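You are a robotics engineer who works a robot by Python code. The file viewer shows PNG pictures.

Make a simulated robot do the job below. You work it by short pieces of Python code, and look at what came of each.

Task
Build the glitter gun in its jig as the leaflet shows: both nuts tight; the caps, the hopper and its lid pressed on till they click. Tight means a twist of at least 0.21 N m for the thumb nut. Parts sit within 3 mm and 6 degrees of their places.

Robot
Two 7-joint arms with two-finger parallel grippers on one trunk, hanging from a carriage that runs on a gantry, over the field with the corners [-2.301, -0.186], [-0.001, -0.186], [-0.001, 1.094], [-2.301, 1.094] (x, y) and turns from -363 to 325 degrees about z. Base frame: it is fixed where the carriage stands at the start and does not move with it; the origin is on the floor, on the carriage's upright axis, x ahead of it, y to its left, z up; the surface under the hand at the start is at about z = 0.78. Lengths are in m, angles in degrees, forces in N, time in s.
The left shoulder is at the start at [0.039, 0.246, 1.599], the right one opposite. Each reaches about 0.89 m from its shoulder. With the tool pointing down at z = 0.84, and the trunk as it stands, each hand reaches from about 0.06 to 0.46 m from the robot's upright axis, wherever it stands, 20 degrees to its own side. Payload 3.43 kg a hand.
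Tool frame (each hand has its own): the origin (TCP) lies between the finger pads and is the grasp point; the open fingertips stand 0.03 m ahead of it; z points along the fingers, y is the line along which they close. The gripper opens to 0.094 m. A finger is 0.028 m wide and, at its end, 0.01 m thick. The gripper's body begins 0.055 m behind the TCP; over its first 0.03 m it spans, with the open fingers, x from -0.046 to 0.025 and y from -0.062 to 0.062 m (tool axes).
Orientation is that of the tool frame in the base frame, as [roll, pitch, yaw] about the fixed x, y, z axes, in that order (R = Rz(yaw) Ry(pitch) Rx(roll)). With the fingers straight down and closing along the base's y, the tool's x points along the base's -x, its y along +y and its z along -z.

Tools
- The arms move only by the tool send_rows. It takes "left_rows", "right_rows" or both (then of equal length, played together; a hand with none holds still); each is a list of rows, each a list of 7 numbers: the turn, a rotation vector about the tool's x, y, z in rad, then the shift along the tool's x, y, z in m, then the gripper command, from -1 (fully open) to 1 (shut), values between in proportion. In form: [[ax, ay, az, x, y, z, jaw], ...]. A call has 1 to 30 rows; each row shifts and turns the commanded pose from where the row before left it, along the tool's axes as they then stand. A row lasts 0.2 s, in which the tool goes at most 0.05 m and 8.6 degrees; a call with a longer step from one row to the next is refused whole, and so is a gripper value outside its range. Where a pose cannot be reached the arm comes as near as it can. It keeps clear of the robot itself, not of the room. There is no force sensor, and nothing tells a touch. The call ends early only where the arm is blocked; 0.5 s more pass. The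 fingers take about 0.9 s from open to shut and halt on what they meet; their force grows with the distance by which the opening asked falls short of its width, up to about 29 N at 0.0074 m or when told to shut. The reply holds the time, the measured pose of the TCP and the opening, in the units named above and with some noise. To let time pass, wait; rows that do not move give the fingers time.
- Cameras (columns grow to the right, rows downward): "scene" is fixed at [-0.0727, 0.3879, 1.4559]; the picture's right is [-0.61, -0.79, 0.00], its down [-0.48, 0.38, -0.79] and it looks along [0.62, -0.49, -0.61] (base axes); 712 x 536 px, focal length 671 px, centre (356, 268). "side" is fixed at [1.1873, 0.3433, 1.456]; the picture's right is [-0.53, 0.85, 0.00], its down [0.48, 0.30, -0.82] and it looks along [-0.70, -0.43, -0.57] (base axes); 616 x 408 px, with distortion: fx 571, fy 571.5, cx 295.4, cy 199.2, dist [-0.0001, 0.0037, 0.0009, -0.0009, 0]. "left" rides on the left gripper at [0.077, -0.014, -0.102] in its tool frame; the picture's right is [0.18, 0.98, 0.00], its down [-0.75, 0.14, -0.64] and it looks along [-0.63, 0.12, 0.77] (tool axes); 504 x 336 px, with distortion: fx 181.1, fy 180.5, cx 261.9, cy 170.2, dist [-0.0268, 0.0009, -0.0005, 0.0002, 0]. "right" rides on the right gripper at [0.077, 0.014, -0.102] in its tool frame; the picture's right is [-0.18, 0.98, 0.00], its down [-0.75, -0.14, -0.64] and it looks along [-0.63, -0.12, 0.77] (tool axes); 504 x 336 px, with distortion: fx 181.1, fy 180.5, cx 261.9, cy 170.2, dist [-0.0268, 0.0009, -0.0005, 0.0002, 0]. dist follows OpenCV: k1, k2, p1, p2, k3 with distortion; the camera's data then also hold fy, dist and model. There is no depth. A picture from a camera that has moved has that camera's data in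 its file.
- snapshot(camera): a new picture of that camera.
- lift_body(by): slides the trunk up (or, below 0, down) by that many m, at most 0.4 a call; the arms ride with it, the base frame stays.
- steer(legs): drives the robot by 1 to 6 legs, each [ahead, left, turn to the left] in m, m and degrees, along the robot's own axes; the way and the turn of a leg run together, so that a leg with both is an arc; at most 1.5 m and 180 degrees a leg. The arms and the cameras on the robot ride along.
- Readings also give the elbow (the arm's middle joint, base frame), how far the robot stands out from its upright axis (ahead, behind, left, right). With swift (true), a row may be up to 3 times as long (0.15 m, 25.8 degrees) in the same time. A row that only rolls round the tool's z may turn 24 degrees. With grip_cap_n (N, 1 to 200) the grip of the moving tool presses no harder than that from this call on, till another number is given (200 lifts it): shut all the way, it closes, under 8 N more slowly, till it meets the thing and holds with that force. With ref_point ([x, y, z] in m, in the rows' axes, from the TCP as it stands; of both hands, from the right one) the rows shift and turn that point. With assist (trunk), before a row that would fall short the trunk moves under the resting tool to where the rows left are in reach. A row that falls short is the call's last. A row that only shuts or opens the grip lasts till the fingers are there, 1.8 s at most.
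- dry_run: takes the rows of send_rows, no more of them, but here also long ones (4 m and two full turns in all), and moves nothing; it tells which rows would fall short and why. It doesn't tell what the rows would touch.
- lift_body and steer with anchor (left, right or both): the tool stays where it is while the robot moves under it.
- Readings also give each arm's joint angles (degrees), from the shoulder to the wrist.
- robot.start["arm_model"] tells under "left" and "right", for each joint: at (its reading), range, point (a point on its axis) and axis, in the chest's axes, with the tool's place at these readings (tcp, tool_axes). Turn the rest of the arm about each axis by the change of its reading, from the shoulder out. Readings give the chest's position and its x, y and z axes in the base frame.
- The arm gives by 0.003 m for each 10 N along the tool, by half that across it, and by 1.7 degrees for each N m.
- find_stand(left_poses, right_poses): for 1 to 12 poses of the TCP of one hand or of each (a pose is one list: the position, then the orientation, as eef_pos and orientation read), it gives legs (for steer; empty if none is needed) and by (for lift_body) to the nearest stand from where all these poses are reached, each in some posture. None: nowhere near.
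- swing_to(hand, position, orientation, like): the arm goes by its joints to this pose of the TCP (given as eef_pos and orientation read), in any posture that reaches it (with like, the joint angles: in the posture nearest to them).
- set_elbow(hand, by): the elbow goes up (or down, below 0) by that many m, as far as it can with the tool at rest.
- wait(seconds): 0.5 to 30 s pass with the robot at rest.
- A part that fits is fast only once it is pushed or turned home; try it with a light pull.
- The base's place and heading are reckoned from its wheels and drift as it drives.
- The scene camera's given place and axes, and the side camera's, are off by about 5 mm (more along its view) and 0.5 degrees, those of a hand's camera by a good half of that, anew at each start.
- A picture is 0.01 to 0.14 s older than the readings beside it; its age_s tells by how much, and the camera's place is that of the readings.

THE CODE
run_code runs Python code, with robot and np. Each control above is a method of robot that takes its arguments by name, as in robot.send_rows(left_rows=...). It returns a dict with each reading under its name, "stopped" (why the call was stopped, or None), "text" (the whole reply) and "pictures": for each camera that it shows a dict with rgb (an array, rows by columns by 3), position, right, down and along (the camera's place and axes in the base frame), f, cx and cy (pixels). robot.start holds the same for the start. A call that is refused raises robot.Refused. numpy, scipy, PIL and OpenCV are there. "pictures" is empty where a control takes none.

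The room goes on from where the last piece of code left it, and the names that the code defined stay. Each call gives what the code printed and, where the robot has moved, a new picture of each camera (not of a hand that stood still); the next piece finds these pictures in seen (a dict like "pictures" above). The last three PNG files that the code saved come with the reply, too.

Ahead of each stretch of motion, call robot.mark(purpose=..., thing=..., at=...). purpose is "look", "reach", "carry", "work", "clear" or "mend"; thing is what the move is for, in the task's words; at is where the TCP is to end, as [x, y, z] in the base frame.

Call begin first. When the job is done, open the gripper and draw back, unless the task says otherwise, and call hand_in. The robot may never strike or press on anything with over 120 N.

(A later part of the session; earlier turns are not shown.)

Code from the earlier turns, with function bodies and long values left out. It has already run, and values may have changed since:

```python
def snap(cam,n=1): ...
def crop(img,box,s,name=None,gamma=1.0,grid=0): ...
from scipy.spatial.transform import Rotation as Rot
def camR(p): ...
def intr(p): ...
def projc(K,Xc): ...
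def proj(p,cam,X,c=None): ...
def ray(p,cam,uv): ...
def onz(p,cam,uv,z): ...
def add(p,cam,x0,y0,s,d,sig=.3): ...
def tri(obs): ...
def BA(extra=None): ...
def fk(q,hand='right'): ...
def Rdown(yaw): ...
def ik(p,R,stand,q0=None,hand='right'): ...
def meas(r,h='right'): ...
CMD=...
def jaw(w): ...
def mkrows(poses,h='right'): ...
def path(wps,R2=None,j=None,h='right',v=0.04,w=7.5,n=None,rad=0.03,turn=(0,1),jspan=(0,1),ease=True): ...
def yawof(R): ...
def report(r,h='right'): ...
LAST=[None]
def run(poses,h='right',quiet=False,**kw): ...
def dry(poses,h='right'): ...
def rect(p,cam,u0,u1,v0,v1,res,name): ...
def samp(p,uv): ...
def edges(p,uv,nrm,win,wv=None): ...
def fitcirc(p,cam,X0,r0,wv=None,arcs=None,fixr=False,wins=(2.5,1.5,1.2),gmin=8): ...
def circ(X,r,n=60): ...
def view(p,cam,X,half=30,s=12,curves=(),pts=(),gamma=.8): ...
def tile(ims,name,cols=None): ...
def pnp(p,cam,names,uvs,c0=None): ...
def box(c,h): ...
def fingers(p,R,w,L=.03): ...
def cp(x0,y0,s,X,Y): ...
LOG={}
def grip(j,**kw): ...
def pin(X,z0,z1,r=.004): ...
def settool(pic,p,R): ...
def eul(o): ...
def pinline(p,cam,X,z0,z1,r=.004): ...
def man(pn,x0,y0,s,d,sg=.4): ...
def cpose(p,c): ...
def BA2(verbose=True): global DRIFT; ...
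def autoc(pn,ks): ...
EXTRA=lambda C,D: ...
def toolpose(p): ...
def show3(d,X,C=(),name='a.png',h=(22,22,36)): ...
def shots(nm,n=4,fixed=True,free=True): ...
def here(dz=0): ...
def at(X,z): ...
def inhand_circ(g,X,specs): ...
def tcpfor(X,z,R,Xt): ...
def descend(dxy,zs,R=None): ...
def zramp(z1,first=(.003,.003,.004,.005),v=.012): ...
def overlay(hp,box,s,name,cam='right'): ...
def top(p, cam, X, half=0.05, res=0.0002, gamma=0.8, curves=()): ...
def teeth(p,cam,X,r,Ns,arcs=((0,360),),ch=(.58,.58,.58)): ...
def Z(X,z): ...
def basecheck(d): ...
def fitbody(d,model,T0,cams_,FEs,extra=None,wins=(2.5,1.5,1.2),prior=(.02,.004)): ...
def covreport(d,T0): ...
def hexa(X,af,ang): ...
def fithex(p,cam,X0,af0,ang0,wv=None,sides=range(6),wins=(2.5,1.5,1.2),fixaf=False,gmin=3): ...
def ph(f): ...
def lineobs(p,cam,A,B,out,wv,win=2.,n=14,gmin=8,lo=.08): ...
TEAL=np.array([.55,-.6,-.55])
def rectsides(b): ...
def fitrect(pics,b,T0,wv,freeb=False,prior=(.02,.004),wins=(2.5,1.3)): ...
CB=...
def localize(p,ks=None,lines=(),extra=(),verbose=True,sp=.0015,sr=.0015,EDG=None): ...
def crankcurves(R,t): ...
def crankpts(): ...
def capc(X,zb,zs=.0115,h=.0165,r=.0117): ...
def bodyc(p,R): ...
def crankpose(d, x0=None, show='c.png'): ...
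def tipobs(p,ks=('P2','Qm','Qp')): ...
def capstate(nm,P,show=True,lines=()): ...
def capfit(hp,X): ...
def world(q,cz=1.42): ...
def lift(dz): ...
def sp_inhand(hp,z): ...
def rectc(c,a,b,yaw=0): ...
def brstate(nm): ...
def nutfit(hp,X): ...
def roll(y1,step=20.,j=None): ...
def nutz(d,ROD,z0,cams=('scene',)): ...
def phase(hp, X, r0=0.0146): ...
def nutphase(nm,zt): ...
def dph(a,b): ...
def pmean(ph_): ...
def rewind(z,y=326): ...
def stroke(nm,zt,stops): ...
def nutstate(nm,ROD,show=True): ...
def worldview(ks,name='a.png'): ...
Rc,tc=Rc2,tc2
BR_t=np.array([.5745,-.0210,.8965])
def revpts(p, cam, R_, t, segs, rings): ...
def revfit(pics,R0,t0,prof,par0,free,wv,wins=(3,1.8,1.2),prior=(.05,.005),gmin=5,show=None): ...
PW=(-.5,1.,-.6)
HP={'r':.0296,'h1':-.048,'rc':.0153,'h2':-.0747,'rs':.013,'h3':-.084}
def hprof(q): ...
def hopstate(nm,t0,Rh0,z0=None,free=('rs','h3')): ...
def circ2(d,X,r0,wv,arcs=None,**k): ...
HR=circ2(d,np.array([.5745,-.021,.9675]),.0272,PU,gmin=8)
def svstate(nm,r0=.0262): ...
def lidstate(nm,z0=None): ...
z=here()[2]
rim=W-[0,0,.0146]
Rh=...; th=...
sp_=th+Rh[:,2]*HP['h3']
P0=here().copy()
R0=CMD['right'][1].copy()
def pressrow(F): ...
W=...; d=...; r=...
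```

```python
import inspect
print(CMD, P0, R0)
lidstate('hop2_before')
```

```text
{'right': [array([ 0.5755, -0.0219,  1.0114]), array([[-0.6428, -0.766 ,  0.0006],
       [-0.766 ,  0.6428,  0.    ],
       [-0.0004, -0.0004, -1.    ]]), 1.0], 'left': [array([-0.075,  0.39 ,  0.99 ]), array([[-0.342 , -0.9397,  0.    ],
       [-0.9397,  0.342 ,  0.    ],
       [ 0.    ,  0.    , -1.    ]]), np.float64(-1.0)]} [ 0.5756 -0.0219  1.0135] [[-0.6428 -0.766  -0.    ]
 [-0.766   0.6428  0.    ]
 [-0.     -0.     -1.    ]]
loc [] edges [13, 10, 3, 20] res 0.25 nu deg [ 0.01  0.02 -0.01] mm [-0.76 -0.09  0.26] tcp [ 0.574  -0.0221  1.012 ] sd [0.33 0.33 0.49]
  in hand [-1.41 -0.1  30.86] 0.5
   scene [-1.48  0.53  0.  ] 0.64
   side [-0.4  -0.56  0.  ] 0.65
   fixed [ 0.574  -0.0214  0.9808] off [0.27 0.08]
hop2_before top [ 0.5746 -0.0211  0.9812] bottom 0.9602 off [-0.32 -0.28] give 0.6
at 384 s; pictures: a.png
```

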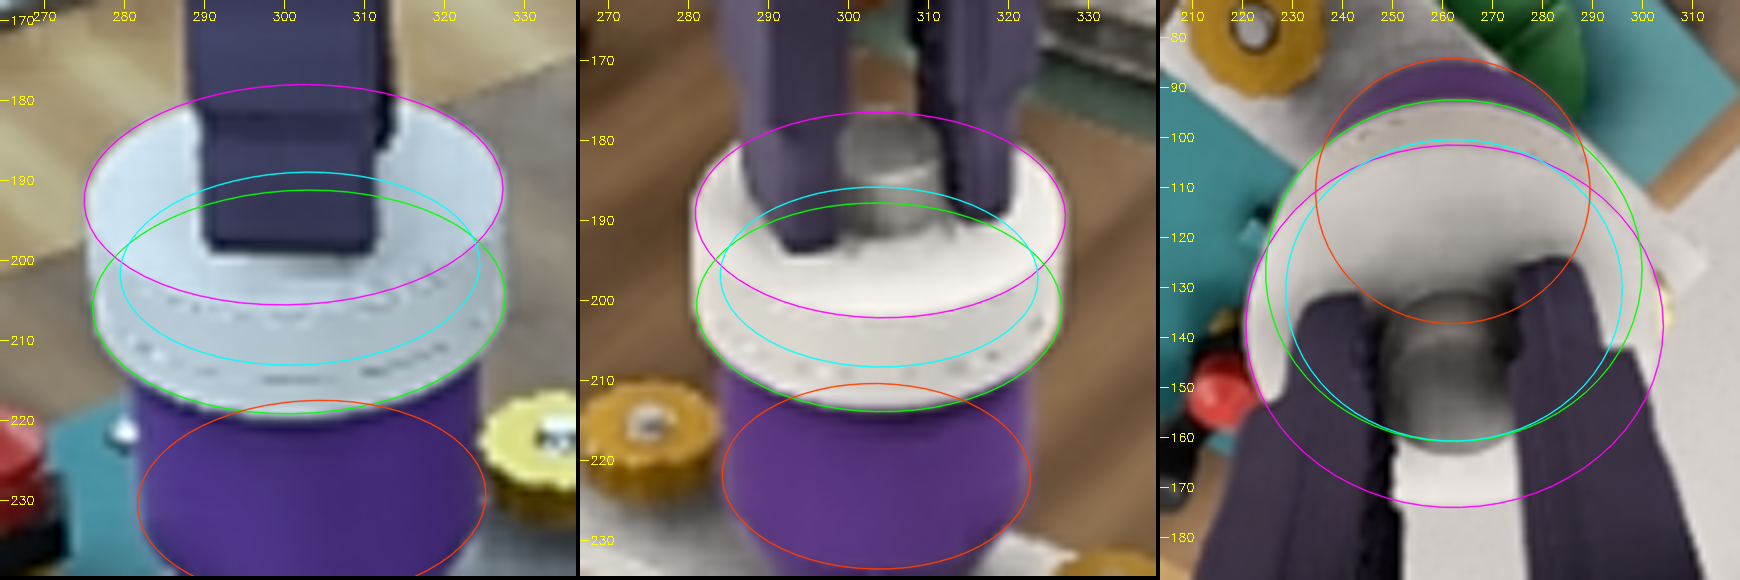

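```python
print(LAST[0]['text'][:1500])
robot.mark(purpose='work',thing='hopper and lid (light pull check)',at=[0.5755,-0.0219,1.017])
r=robot.wait(seconds=0.6); print(r['text'][:900])
```

```text
t: 383.6
left_eef_pos: [-0.0747, 0.3912, 0.991]
left_orientation: [-179.9, 0.1, -109.9]
left_gripper_width: 0.0939
left_joint angles: [-17.0, -8.5, 25.7, 109.6, 6.6, -90.6, -9.0]
left_elbow: [-0.1764, 0.043, 1.2095]
right_eef_pos: [0.5727, -0.0223, 1.0129]
right_orientation: [179.9, 0.1, -129.6]
right_gripper_width: 0.023
right_joint angles: [41.8, 51.4, -63.9, 80.2, -70.2, -24.7, 102.5]
right_elbow: [0.4931, -0.2814, 1.3709]
right joints allow a turn about the tool's z of: [80.0, -300.0]
trunk travel left (down, up): [-0.692, 0.089]
robot x, y, heading: [-0.0025, -0.0817, 45.4]
stands out: [0.508, 0.102, 0.444, 0.571]
chest position: [-0.004, -0.081, 1.5384]
chest axes: [[0.7014, 0.7128, 0.0002], [-0.7128, 0.7014, -0.0001], [-0.0001, -0.0001, 1.0]]
t: 384.2
left_eef_pos: [-0.0747, 0.3912, 0.991]
left_orientation: [-179.9, 0.1, -109.9]
left_gripper_width: 0.0939
left_joint angles: [-17.0, -8.5, 25.7, 109.6, 6.6, -90.6, -9.0]
left_elbow: [-0.1764, 0.043, 1.2095]
right_eef_pos: [0.5727, -0.0223, 1.0129]
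right_orientation: [179.9, 0.1, -129.6]
right_gripper_width: 0.023
right_joint angles: [41.8, 51.4, -63.9, 80.2, -70.2, -24.7, 102.5]
right_elbow: [0.4931, -0.2814, 1.3709]
trunk travel left (down, up): [-0.692, 0.089]
robot x, y, heading: [-0.0025, -0.0817, 45.4]
stands out: [0.508, 0.102, 0.444, 0.571]
chest position: [-0.004, -0.081, 1.5384]
chest axes: [[0.7014, 0.7128, 0.0001], [-0.7128, 0.7014, -0.0001], [-0.0001, -0.0001, 1.0]]
at 384 s; pictures: scene, side
```

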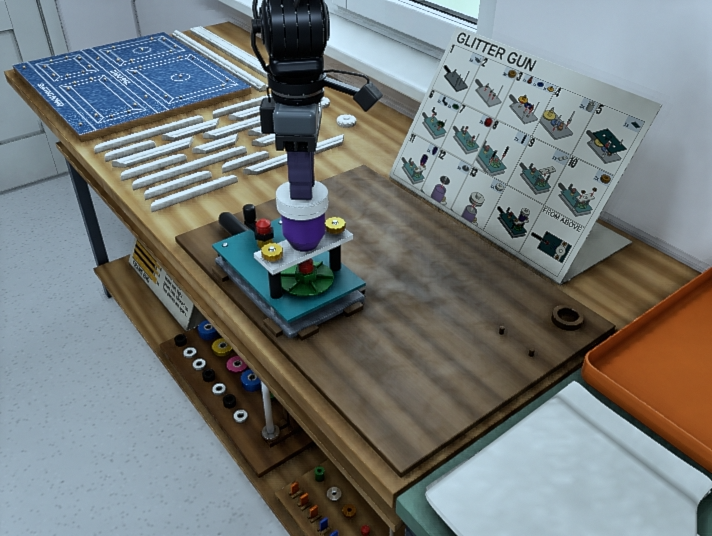

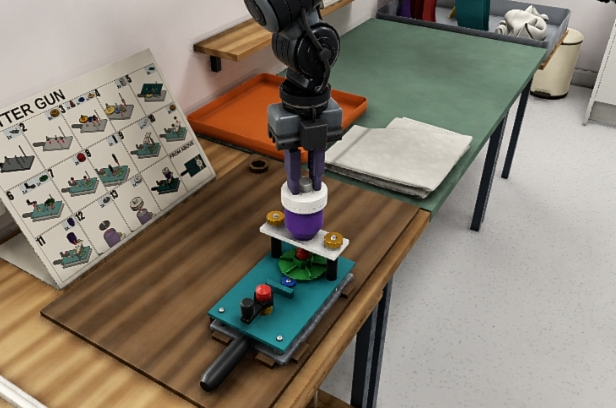

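```python
import linecache
ks=[k for k in linecache.cache.keys() if not k.startswith('/')]
for k in ['hop_grip','hop_a','hop_b','hop_c','hop_pull','lid_grip','lid_a','lid_b0','lid_c','lid_e','lid_pull','hop2_clear','hop2_a','hop2_b','hop2_e','hop2_before']:
    d=LOG[k]; print(k,d['r']['t'],d['cmd'][0].round(4),d['r']['right_eef_pos'],d['r']['right_gripper_width'],'loc',toolpose(d['right'])[0].round(4))
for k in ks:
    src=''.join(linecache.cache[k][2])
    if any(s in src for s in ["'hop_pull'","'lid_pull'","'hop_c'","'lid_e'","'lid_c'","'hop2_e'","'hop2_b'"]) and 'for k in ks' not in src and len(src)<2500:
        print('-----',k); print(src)
```

```text
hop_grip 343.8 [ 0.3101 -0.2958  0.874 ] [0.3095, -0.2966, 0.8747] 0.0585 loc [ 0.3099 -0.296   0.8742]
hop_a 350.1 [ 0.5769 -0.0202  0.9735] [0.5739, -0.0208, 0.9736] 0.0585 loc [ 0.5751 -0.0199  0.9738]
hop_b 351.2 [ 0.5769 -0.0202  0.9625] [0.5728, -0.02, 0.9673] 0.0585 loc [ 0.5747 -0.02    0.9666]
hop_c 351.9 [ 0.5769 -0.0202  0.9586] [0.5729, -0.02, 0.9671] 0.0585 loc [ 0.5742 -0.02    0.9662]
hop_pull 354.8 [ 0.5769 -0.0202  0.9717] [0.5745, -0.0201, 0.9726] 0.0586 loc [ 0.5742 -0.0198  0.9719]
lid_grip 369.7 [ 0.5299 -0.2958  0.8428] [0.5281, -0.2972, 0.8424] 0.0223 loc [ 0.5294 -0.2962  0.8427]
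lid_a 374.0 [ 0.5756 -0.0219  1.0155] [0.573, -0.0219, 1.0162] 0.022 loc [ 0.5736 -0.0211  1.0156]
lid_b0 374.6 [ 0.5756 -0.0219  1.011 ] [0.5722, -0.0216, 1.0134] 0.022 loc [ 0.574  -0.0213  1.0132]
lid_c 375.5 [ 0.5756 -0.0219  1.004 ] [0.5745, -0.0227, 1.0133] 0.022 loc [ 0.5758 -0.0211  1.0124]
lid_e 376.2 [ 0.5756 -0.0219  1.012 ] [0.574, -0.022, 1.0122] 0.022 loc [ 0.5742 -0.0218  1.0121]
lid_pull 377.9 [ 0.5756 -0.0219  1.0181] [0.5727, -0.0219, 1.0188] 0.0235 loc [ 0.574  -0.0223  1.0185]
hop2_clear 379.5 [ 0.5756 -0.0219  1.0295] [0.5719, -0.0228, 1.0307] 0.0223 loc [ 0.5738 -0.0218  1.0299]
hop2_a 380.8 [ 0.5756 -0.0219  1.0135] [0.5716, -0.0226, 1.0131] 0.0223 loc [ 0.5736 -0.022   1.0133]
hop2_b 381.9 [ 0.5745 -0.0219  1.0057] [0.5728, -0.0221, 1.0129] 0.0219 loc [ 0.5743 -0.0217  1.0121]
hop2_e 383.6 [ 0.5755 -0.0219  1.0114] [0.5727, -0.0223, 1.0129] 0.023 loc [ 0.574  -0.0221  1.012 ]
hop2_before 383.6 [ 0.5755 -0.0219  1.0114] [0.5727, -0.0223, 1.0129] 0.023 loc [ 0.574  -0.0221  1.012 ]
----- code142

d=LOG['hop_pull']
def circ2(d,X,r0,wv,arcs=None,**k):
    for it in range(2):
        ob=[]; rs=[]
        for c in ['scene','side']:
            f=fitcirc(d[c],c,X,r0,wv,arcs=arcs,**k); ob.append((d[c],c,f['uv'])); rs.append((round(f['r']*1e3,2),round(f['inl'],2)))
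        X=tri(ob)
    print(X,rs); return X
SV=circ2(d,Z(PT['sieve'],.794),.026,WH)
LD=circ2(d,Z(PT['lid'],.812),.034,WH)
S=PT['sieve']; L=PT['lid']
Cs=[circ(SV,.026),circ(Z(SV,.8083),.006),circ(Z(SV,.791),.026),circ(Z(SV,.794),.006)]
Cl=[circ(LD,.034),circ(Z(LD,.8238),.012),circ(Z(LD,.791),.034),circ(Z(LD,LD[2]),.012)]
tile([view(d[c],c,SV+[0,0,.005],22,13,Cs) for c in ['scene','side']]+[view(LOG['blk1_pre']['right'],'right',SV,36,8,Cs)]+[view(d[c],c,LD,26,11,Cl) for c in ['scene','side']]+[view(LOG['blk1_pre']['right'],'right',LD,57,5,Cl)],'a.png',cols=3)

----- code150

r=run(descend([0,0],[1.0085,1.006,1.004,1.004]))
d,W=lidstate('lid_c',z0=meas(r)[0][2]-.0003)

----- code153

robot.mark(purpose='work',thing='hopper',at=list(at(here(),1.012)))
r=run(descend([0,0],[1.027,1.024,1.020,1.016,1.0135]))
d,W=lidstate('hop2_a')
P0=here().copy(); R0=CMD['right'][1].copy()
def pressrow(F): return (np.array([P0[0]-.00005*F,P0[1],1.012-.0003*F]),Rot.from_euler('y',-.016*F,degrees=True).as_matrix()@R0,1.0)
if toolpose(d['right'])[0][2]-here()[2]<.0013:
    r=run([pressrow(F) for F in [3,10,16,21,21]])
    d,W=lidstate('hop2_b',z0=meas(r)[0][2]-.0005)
at 384 s; pictures: none, as the robot has not moved
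```

```python
ks2=['hop_b','hop_c','hop_pull','sv_pre','lid_pull','hop2_before']
tile([view(LOG[k][c],c,BR_t+[0,0,.04],40,4,[circ(HR,.030)]) for c in ['scene','side'] for k in ks2],'b.png',cols=6)
tile([view(LOG[k][c],c,BR_t+[0,0,.008],20,8,[circ(BR_t,.0141)],gamma=.6) for c in ['scene','side'] for k in ks2],'c.png',cols=6)
```

```text
at 384 s; pictures: b.png, c.png
```

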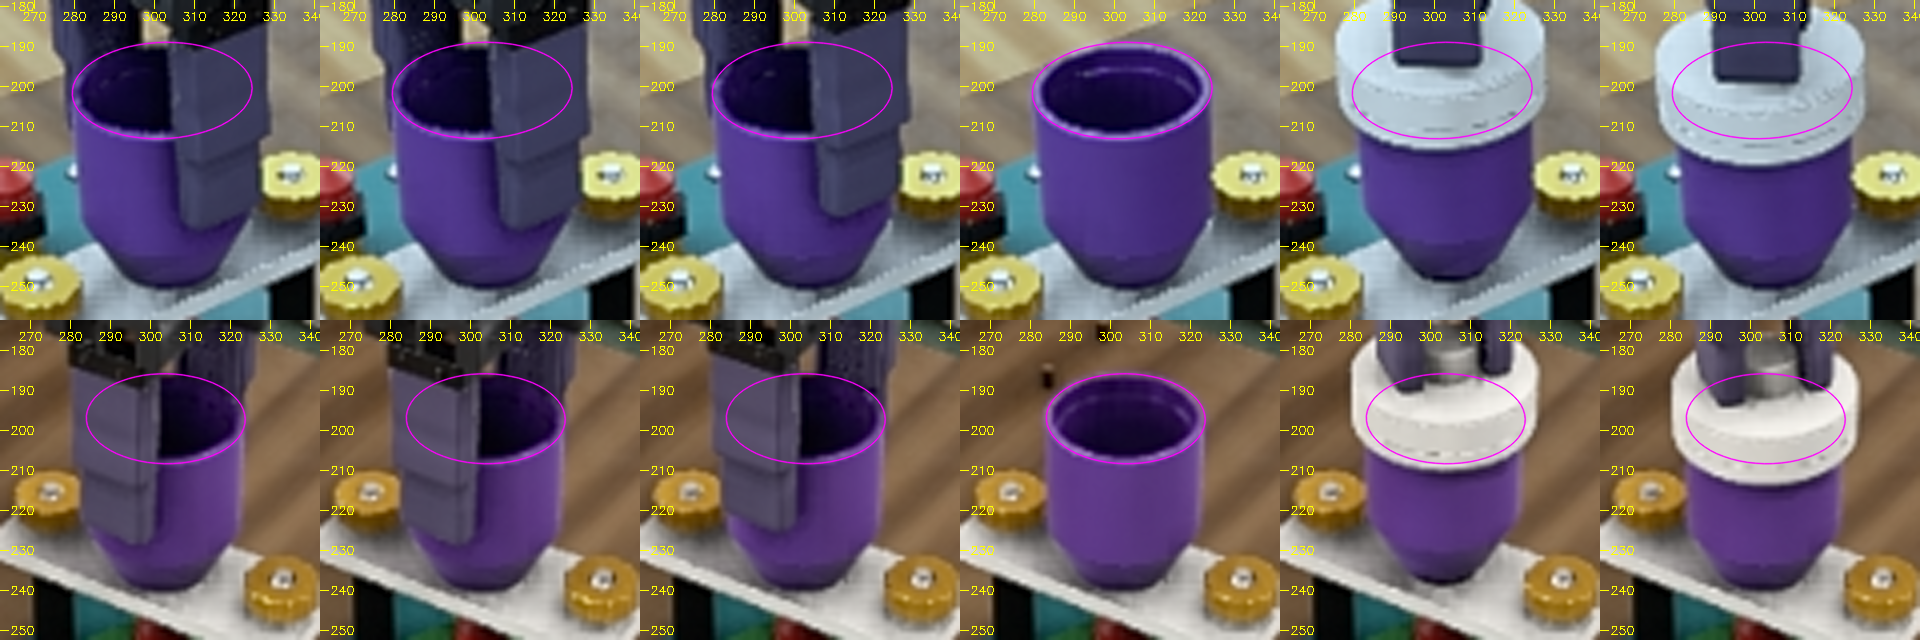

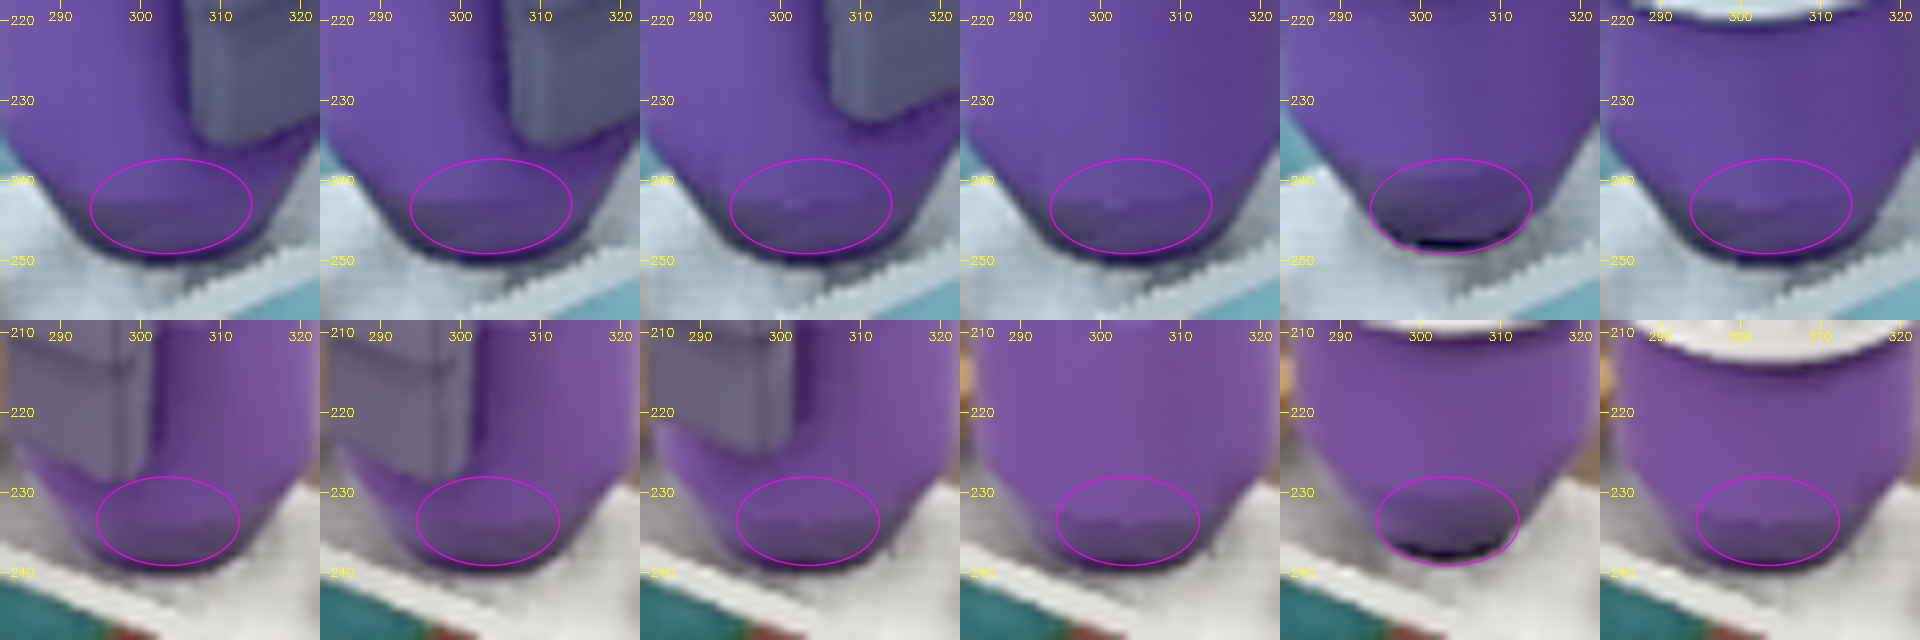

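```python
import cv2
from scipy import ndimage as ndi
from scipy.optimize import least_squares
def shiftof(a,b,box):
    x0,y0,x1,y1=box
    A=ndi.gaussian_filter(a.astype(float),(.8,.8,0)); B=ndi.gaussian_filter(b.astype(float),(.8,.8,0))
    yy,xx=np.mgrid[y0:y1,x0:x1].astype(float)
    ref=A[y0:y1,x0:x1]
    def res(p):
        s=np.stack([ndi.map_coordinates(B[y0-12:y1+12,x0-12:x1+12,c],[yy-y0+12+p[1],xx-x0+12+p[0]],order=3) for c in range(3)],-1)
        return (s*p[2]+p[3]-ref).ravel()
    s=least_squares(res,[0,0,1,0],loss='soft_l1',f_scale=6,diff_step=None,x_scale=[1,1,.01,1]); return s.x[:2]
BOX={'scene':dict(lid=(284,208,322,224),cone=(282,234,322,253),fing=(287,193,315,203),nut=(324,214,348,234)),
     'side':dict(lid=(287,204,322,217),cone=(286,226,322,243),fing=(284,186,324,197),nut=(264,210,284,228))}
def moved(k0,k1):
    for c in ['scene','side']:
        print(k0,'->',k1,c,{n:(-shiftof(LOG[k0][c]['rgbf'],LOG[k1][c]['rgbf'],b)[1]/.62).round(2) for n,b in BOX[c].items()},'(mm up)')
moved('hop2_e','hop2_before'); moved('hop2_b','hop2_before')
robot.mark(purpose='work',thing='hopper and lid (light pull check)',at=[0.5755,-0.0219,1.0135])
r=run(descend([0,0],[1.0125,1.0135,1.0135],R0),grip_cap_n=2)
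d,W=lidstate('hop2_pull')
moved('hop2_before','hop2_pull')
```

```text
hop2_e -> hop2_before scene {'lid': np.float64(-0.0), 'cone': np.float64(0.0), 'fing': np.float64(-0.0), 'nut': np.float64(-0.0)} (mm up)
hop2_e -> hop2_before side {'lid': np.float64(0.0), 'cone': np.float64(0.0), 'fing': np.float64(0.0), 'nut': np.float64(-0.0)} (mm up)
hop2_b -> hop2_before scene {'lid': np.float64(0.04), 'cone': np.float64(0.01), 'fing': np.float64(-0.37), 'nut': np.float64(-0.02)} (mm up)
hop2_b -> hop2_before side {'lid': np.float64(0.14), 'cone': np.float64(0.03), 'fing': np.float64(0.11), 'nut': np.float64(-0.02)} (mm up)
t 385.0 pos [ 0.5734 -0.0234  1.0135] err mm [-2.1 -1.5  0. ] rot err [ 0.08 -0.06  0.4 ] yaw 50.4 w 0.0231 q [41.7, 51.6, -63.8, 80.5, -70.3, -24.8, 102.7] chest 1.5384 
loc [] edges [13, 10, 3, 20] res 0.24 nu deg [ 0.01  0.03 -0.02] mm [-1.15 -0.2  -0.4 ] tcp [ 0.5738 -0.0225  1.0131] sd [0.36 0.34 0.55]
  in hand [-1.34 -0.05 30.86] 0.54
   scene [-1.24  0.42  0.  ] 0.71
   side [-0.64 -0.93  0.  ] 0.68
   fixed [ 0.5739 -0.0219  0.982 ] off [0.35 0.6 ]
hop2_pull top [ 0.5744 -0.0215  0.9822] bottom 0.9612 off [-0.14  0.14] give -0.4
hop2_before -> hop2_pull scene {'lid': np.float64(1.45), 'cone': np.float64(0.6), 'fing': np.float64(1.23), 'nut': np.float64(0.02)} (mm up)
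hop2_before -> hop2_pull side {'lid': np.float64(1.44), 'cone': np.float64(0.56), 'fing': np.float64(1.45), 'nut': np.float64(0.0)} (mm up)
at 385 s; pictures: scene, side, a.png
```

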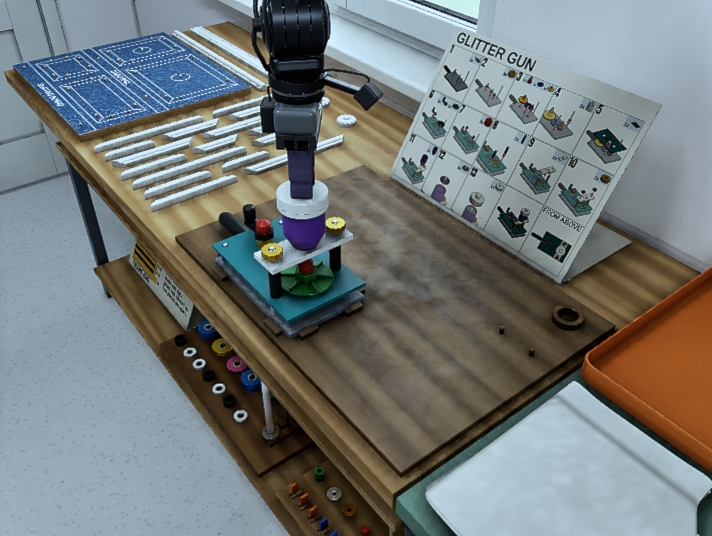

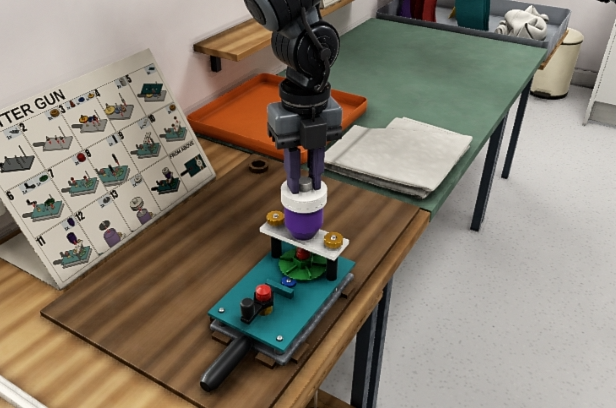

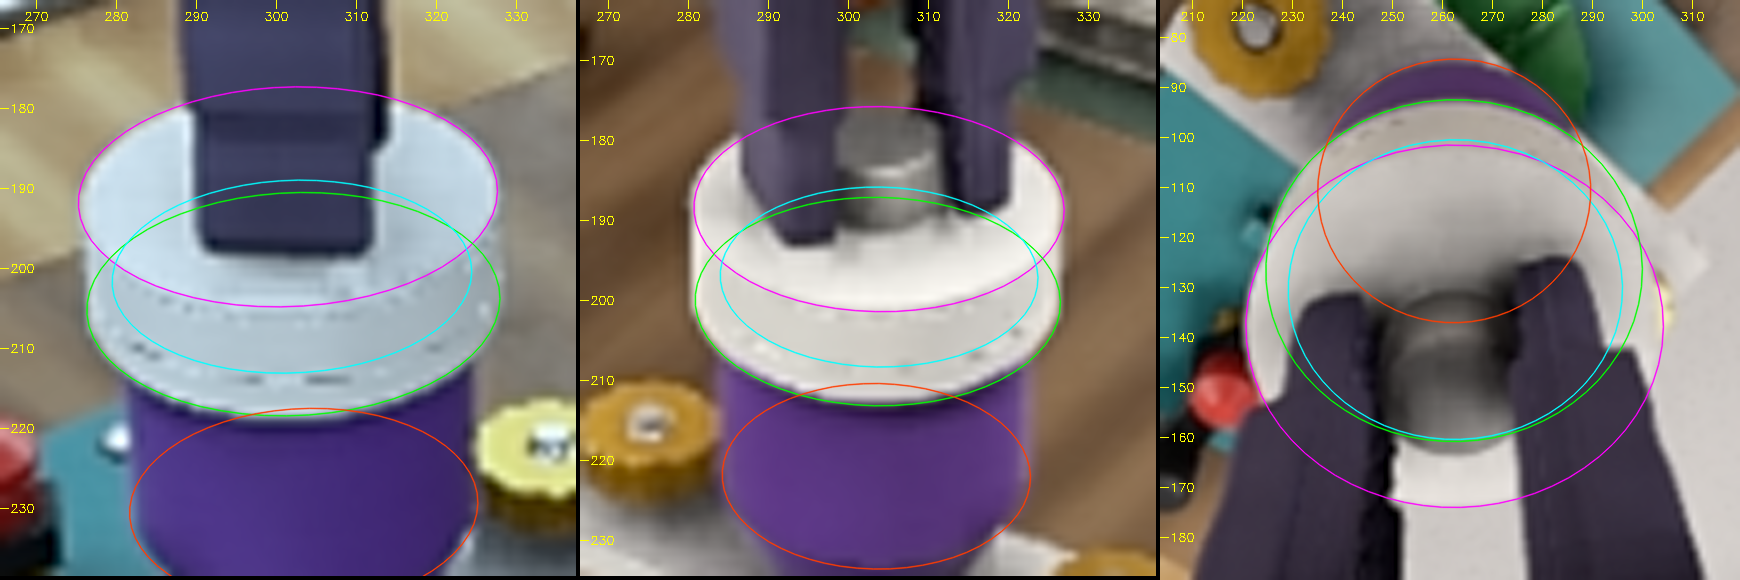

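```python
print(HP)
from PIL import Image
def diffimg(k0,k1,c,box,s=9,g=4):
    x0,y0,x1,y1=box
    a=LOG[k0][c]['rgbf'][y0:y1,x0:x1].astype(float); b=LOG[k1][c]['rgbf'][y0:y1,x0:x1].astype(float)
    return cv2.resize(np.clip(128+g*(b-a),0,255).astype(np.uint8),None,fx=s,fy=s,interpolation=cv2.INTER_CUBIC)
rows=[]
for c,box in [('scene',(268,172,338,282)),('side',(269,165,339,275))]:
    rows.append(np.hstack([diffimg(k0,k1,c,box,s=6) for k0,k1 in [('hop2_before','hop2_pull'),('hop_c','hop_pull'),('lid_e','lid_pull'),('lid_e','hop2_before')]]))
Image.fromarray(np.vstack(rows)).save('b.png')
```

```text
{'r': 0.0296, 'h1': -0.048, 'rc': 0.0153, 'h2': -0.0747, 'rs': 0.013, 'h3': -0.084}
at 385 s; pictures: b.png
```

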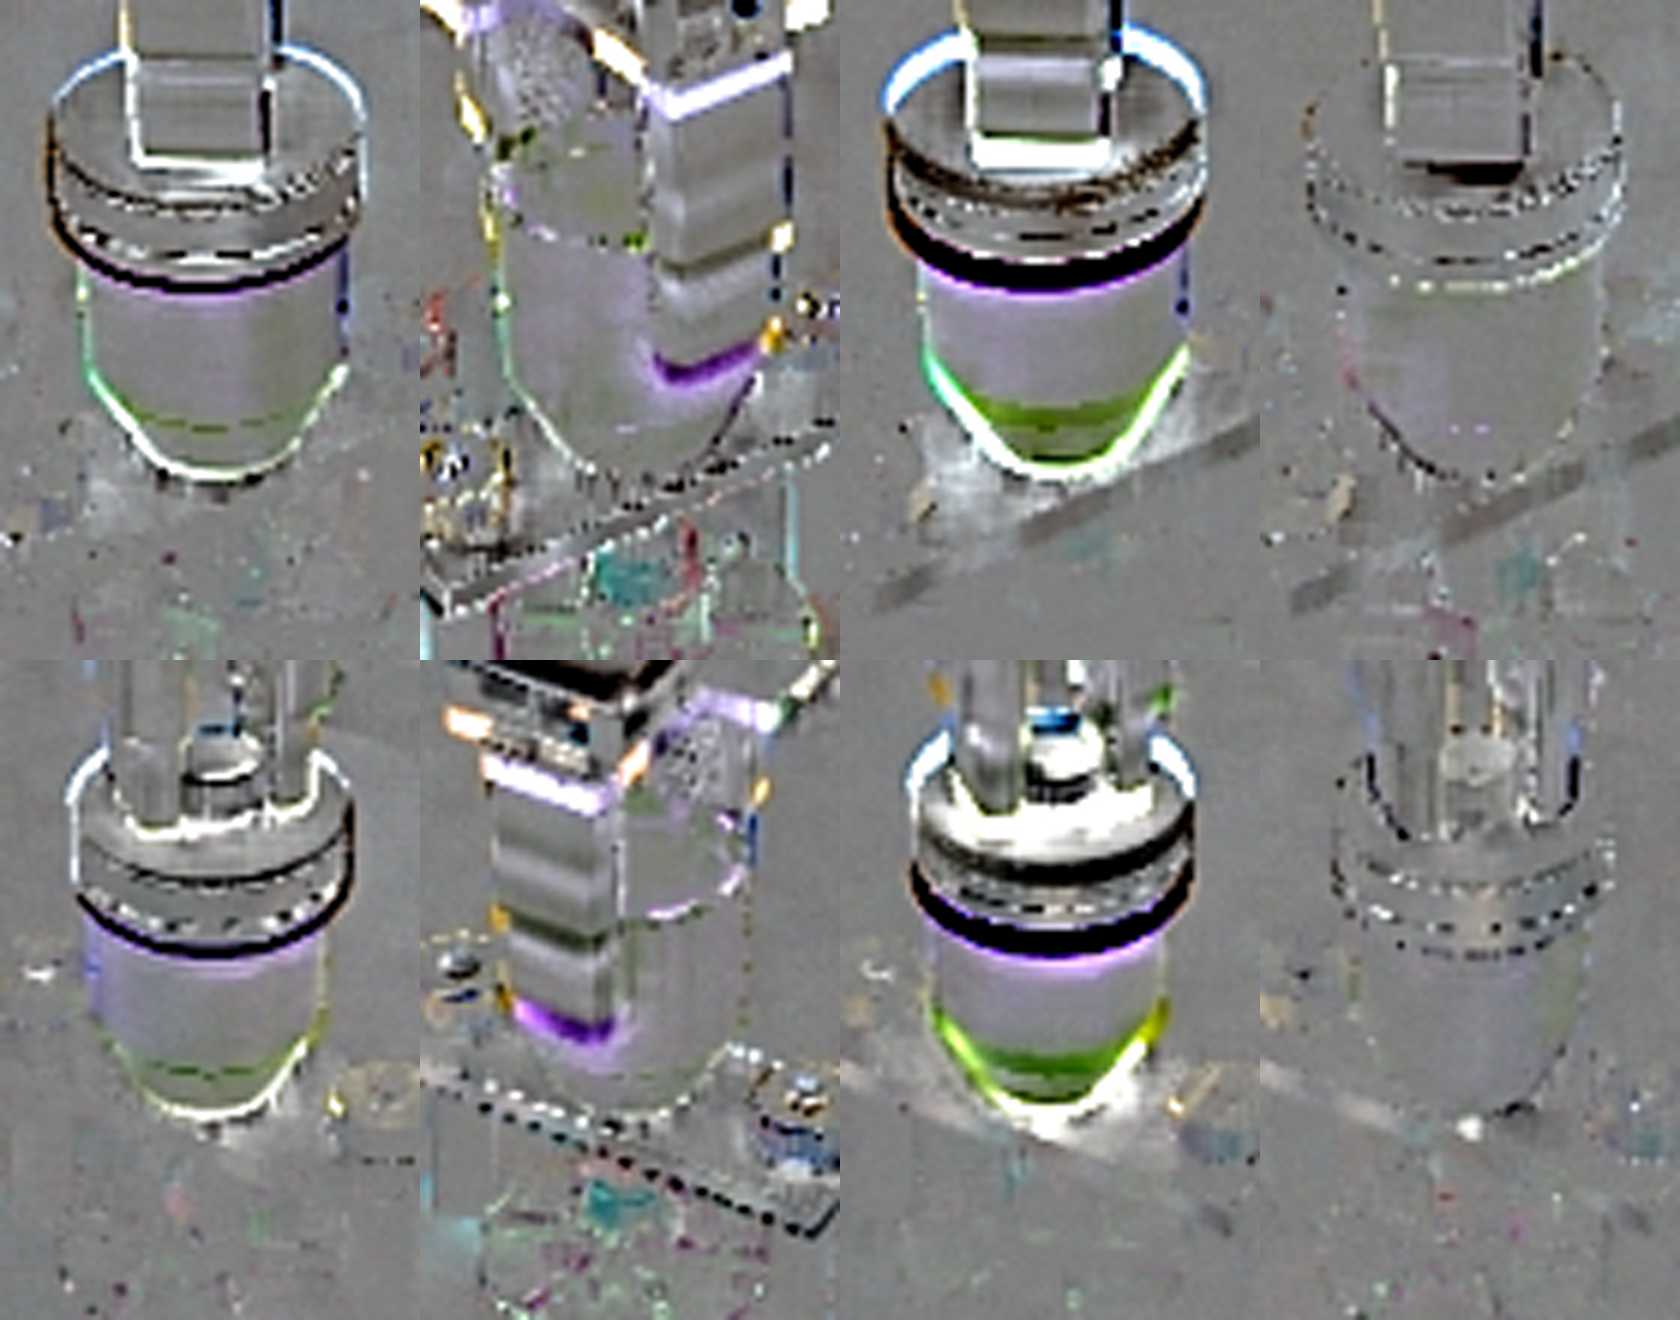

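```python
kk=[k for k in LOG if k.startswith('cap')]
for k in kk:
    d=LOG[k]; print(k,d['r']['t'],d['cmd'][0].round(4),d['r']['right_eef_pos'],d['r']['right_gripper_width'],'loc',toolpose(d['right'])[0].round(4))
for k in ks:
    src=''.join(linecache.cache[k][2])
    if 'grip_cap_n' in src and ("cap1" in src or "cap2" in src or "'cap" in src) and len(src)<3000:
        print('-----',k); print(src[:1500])
```

```text
at 385 s; pictures: none, as the robot has not moved
```

```python
print(list(LOG.keys()))
ks=[k for k in linecache.cache.keys() if k.startswith('code')]
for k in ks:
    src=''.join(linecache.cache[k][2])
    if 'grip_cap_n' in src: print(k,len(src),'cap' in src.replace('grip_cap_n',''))
```

```text
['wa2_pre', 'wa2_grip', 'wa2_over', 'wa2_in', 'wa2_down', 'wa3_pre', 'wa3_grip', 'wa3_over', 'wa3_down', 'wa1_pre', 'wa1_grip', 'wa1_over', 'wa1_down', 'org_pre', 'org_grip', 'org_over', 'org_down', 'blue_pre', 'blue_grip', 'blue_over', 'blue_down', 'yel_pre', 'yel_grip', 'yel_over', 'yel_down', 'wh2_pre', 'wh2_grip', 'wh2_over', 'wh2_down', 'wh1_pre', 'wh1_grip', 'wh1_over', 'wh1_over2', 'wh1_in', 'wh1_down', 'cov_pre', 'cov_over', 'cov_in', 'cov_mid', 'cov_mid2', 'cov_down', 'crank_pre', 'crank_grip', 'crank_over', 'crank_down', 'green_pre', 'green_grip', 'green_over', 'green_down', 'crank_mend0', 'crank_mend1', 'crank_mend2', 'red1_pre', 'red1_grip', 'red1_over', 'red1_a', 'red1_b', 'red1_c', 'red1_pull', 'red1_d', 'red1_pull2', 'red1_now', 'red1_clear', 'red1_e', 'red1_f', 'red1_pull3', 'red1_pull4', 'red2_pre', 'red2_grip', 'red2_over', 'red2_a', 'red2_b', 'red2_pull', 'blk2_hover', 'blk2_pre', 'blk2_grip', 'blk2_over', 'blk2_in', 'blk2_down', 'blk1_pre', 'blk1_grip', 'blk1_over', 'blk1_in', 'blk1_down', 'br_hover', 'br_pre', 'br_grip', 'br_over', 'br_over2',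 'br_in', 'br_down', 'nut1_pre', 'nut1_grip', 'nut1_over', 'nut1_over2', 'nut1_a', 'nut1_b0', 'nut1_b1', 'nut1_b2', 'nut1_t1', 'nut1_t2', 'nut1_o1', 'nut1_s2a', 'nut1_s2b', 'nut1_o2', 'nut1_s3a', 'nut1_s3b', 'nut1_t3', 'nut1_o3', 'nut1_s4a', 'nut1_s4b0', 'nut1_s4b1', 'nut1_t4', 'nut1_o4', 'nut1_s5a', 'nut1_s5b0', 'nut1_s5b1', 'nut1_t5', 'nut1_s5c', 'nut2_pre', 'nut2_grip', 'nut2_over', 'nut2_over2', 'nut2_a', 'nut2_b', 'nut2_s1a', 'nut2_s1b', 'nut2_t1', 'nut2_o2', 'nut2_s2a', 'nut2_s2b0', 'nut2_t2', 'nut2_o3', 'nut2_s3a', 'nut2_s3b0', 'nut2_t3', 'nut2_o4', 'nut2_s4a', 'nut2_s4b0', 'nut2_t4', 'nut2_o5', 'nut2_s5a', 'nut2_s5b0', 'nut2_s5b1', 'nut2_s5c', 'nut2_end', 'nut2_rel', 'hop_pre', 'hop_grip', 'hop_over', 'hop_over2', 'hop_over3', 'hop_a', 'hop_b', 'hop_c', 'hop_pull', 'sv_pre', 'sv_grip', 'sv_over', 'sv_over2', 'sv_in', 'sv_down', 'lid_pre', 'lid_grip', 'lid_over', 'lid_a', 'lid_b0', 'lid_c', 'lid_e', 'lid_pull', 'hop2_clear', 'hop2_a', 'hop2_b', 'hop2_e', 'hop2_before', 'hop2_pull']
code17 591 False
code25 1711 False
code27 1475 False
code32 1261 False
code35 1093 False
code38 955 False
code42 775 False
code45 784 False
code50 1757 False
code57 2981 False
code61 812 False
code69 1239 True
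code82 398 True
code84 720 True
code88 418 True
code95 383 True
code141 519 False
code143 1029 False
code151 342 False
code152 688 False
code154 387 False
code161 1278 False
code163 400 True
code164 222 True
at 385 s; pictures: none, as the robot has not moved
```

```python
for k in [k for k in LOG if k.startswith('red')]:
    d=LOG[k]; print(k,d['r']['t'],d['cmd'][0].round(4),d['r']['right_eef_pos'],d['r']['right_gripper_width'],'loc',toolpose(d['right'])[0].round(4))
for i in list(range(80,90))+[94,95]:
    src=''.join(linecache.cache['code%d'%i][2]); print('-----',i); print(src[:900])
```

```text
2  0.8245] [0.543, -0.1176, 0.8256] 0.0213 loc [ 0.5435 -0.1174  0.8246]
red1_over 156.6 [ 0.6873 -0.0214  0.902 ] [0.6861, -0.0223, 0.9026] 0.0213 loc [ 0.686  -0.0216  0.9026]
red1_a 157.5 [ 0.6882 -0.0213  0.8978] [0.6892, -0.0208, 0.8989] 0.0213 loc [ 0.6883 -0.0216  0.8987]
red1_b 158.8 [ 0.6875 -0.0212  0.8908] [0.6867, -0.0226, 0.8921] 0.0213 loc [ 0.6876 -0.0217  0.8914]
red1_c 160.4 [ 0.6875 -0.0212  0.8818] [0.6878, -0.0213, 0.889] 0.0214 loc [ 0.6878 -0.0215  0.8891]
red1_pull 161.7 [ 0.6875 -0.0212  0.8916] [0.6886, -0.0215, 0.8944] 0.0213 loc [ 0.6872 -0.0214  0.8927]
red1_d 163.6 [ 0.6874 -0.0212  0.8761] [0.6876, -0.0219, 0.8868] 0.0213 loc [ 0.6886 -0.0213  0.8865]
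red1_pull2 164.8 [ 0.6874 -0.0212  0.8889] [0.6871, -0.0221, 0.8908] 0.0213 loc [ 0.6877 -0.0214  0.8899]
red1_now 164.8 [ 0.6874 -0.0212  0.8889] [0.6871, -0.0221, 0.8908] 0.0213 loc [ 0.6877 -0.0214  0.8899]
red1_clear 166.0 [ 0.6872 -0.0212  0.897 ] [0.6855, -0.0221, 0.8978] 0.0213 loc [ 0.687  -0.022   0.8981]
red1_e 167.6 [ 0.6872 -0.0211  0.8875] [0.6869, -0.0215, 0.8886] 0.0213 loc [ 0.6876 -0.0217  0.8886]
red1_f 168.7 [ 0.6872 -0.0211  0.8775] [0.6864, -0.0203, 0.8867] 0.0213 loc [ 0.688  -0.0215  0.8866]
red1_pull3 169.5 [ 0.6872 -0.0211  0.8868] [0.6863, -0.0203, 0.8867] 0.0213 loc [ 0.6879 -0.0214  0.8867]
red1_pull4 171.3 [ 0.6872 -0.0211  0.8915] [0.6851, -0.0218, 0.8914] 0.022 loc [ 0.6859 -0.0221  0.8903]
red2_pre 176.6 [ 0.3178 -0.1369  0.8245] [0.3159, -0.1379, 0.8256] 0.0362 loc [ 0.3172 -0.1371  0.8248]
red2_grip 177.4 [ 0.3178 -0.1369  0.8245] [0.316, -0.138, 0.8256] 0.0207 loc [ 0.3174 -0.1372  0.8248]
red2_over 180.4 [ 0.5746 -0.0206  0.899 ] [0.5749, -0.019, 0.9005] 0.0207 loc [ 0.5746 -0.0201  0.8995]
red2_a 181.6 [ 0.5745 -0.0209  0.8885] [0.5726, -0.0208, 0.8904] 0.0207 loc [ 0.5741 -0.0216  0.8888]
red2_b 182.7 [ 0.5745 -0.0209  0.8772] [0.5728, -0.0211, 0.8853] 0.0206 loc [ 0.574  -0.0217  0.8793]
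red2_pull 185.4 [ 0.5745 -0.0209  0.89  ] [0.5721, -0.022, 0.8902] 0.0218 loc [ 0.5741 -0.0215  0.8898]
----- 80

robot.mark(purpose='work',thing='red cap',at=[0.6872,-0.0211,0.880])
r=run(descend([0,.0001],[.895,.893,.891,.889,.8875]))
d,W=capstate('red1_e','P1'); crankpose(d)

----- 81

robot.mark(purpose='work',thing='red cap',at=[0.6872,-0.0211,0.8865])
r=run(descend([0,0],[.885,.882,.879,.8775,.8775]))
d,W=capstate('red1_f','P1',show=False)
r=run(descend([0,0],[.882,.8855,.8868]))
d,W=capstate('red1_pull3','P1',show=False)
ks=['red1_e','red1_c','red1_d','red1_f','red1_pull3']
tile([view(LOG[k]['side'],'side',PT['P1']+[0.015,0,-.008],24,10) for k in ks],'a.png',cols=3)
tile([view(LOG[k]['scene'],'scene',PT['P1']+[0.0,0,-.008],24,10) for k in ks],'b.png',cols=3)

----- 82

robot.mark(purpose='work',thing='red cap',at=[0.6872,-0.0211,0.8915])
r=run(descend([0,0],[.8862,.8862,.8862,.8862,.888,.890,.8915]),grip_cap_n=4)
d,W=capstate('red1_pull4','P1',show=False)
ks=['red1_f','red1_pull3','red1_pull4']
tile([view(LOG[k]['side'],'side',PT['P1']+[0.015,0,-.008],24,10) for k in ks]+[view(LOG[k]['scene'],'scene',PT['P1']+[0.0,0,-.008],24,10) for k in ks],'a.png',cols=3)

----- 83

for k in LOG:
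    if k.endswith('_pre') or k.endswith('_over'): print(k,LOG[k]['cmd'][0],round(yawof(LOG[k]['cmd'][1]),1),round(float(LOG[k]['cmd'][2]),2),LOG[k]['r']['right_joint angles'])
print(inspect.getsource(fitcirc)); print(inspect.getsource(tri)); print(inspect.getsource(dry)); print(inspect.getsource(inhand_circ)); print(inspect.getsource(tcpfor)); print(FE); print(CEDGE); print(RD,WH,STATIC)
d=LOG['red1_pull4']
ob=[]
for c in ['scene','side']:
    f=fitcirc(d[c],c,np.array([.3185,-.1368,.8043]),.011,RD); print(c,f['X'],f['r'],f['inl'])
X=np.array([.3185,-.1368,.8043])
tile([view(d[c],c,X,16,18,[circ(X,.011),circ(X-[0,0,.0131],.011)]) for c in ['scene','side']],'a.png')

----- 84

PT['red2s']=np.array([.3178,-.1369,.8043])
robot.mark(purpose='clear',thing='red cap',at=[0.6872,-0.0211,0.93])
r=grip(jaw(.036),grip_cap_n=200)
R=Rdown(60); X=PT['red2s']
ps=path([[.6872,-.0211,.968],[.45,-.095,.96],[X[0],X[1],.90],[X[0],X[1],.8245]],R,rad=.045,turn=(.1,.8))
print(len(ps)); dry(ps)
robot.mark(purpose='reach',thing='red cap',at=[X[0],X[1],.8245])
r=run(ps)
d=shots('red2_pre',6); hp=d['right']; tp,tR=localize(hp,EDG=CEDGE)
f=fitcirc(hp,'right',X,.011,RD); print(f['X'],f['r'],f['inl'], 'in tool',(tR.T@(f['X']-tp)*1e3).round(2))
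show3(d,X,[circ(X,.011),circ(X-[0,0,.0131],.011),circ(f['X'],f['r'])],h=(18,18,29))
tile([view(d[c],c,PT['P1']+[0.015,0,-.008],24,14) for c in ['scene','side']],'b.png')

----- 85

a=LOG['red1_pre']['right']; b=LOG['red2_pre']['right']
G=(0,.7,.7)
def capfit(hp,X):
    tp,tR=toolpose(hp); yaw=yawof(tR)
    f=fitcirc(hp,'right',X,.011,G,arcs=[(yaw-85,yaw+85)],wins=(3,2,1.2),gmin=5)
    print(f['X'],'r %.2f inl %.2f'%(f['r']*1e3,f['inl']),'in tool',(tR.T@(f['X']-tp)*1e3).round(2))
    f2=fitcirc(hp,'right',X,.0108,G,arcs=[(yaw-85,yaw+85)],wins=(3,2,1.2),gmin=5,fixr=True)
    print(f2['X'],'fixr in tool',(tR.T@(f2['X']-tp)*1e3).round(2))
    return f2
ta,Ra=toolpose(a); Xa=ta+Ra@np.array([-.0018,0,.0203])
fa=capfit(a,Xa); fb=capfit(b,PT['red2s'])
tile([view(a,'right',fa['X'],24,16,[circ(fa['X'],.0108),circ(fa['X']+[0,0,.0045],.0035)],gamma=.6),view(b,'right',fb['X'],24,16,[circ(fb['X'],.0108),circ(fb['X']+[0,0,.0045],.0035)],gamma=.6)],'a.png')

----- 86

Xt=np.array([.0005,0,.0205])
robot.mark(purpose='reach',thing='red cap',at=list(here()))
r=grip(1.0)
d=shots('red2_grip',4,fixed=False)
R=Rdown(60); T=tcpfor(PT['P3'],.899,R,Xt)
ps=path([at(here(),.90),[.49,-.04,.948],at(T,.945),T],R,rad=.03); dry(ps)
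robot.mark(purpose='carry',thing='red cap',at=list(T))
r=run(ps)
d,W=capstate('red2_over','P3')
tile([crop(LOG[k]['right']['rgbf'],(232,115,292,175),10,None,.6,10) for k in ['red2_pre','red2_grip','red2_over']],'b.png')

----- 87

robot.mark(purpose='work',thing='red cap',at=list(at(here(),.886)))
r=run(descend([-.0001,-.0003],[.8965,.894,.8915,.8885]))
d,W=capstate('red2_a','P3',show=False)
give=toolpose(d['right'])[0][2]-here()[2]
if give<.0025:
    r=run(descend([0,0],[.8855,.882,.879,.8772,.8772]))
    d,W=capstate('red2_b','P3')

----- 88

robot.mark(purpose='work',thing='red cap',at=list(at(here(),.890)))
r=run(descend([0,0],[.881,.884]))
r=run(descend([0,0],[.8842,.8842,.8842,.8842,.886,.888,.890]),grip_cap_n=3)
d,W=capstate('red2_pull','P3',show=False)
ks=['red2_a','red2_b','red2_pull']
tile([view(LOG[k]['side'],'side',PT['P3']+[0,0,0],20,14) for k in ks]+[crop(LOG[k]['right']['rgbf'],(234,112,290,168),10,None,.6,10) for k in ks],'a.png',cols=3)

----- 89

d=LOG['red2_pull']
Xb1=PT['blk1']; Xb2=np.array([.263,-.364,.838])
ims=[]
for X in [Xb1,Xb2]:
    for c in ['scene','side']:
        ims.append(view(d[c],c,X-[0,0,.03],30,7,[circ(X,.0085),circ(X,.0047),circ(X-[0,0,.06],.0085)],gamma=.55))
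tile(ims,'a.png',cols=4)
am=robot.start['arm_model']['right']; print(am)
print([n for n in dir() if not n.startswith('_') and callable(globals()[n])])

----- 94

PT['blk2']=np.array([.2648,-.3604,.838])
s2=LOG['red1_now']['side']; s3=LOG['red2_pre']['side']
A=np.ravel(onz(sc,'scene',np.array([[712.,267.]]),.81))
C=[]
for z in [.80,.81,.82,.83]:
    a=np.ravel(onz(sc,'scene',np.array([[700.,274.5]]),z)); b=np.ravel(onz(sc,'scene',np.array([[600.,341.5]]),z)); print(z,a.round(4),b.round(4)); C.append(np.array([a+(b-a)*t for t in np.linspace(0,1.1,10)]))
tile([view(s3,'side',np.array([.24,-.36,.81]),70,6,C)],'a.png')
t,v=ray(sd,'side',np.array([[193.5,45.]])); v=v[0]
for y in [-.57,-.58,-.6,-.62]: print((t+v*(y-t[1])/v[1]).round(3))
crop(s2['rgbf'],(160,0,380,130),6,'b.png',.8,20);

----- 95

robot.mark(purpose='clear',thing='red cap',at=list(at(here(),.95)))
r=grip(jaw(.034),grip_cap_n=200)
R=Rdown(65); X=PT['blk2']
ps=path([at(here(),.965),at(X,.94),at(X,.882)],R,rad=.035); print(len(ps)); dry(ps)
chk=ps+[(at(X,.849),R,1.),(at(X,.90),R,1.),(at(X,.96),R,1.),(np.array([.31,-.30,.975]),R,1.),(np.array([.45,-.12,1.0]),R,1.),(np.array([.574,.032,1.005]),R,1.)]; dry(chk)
at 385 s; pictures: none, as the robot has not moved
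```

```python
print(BR_t)
ks2=['nut2_rel','hop_over3','hop_a','hop2_clear','lid_pull','hop2_before']
tile([view(LOG[k][c],c,BR_t+[0,0,.012],24,13,[],gamma=.6) for k in ks2 for c in ['scene']],'b.png',cols=3)
tile([view(LOG[k][c],c,BR_t+[0,0,.012],24,13,[],gamma=.6) for k in ks2 for c in ['side']],'c.png',cols=3)
```

```text
[ 0.5745 -0.021   0.8965]
at 385 s; pictures: b.png, c.png
```

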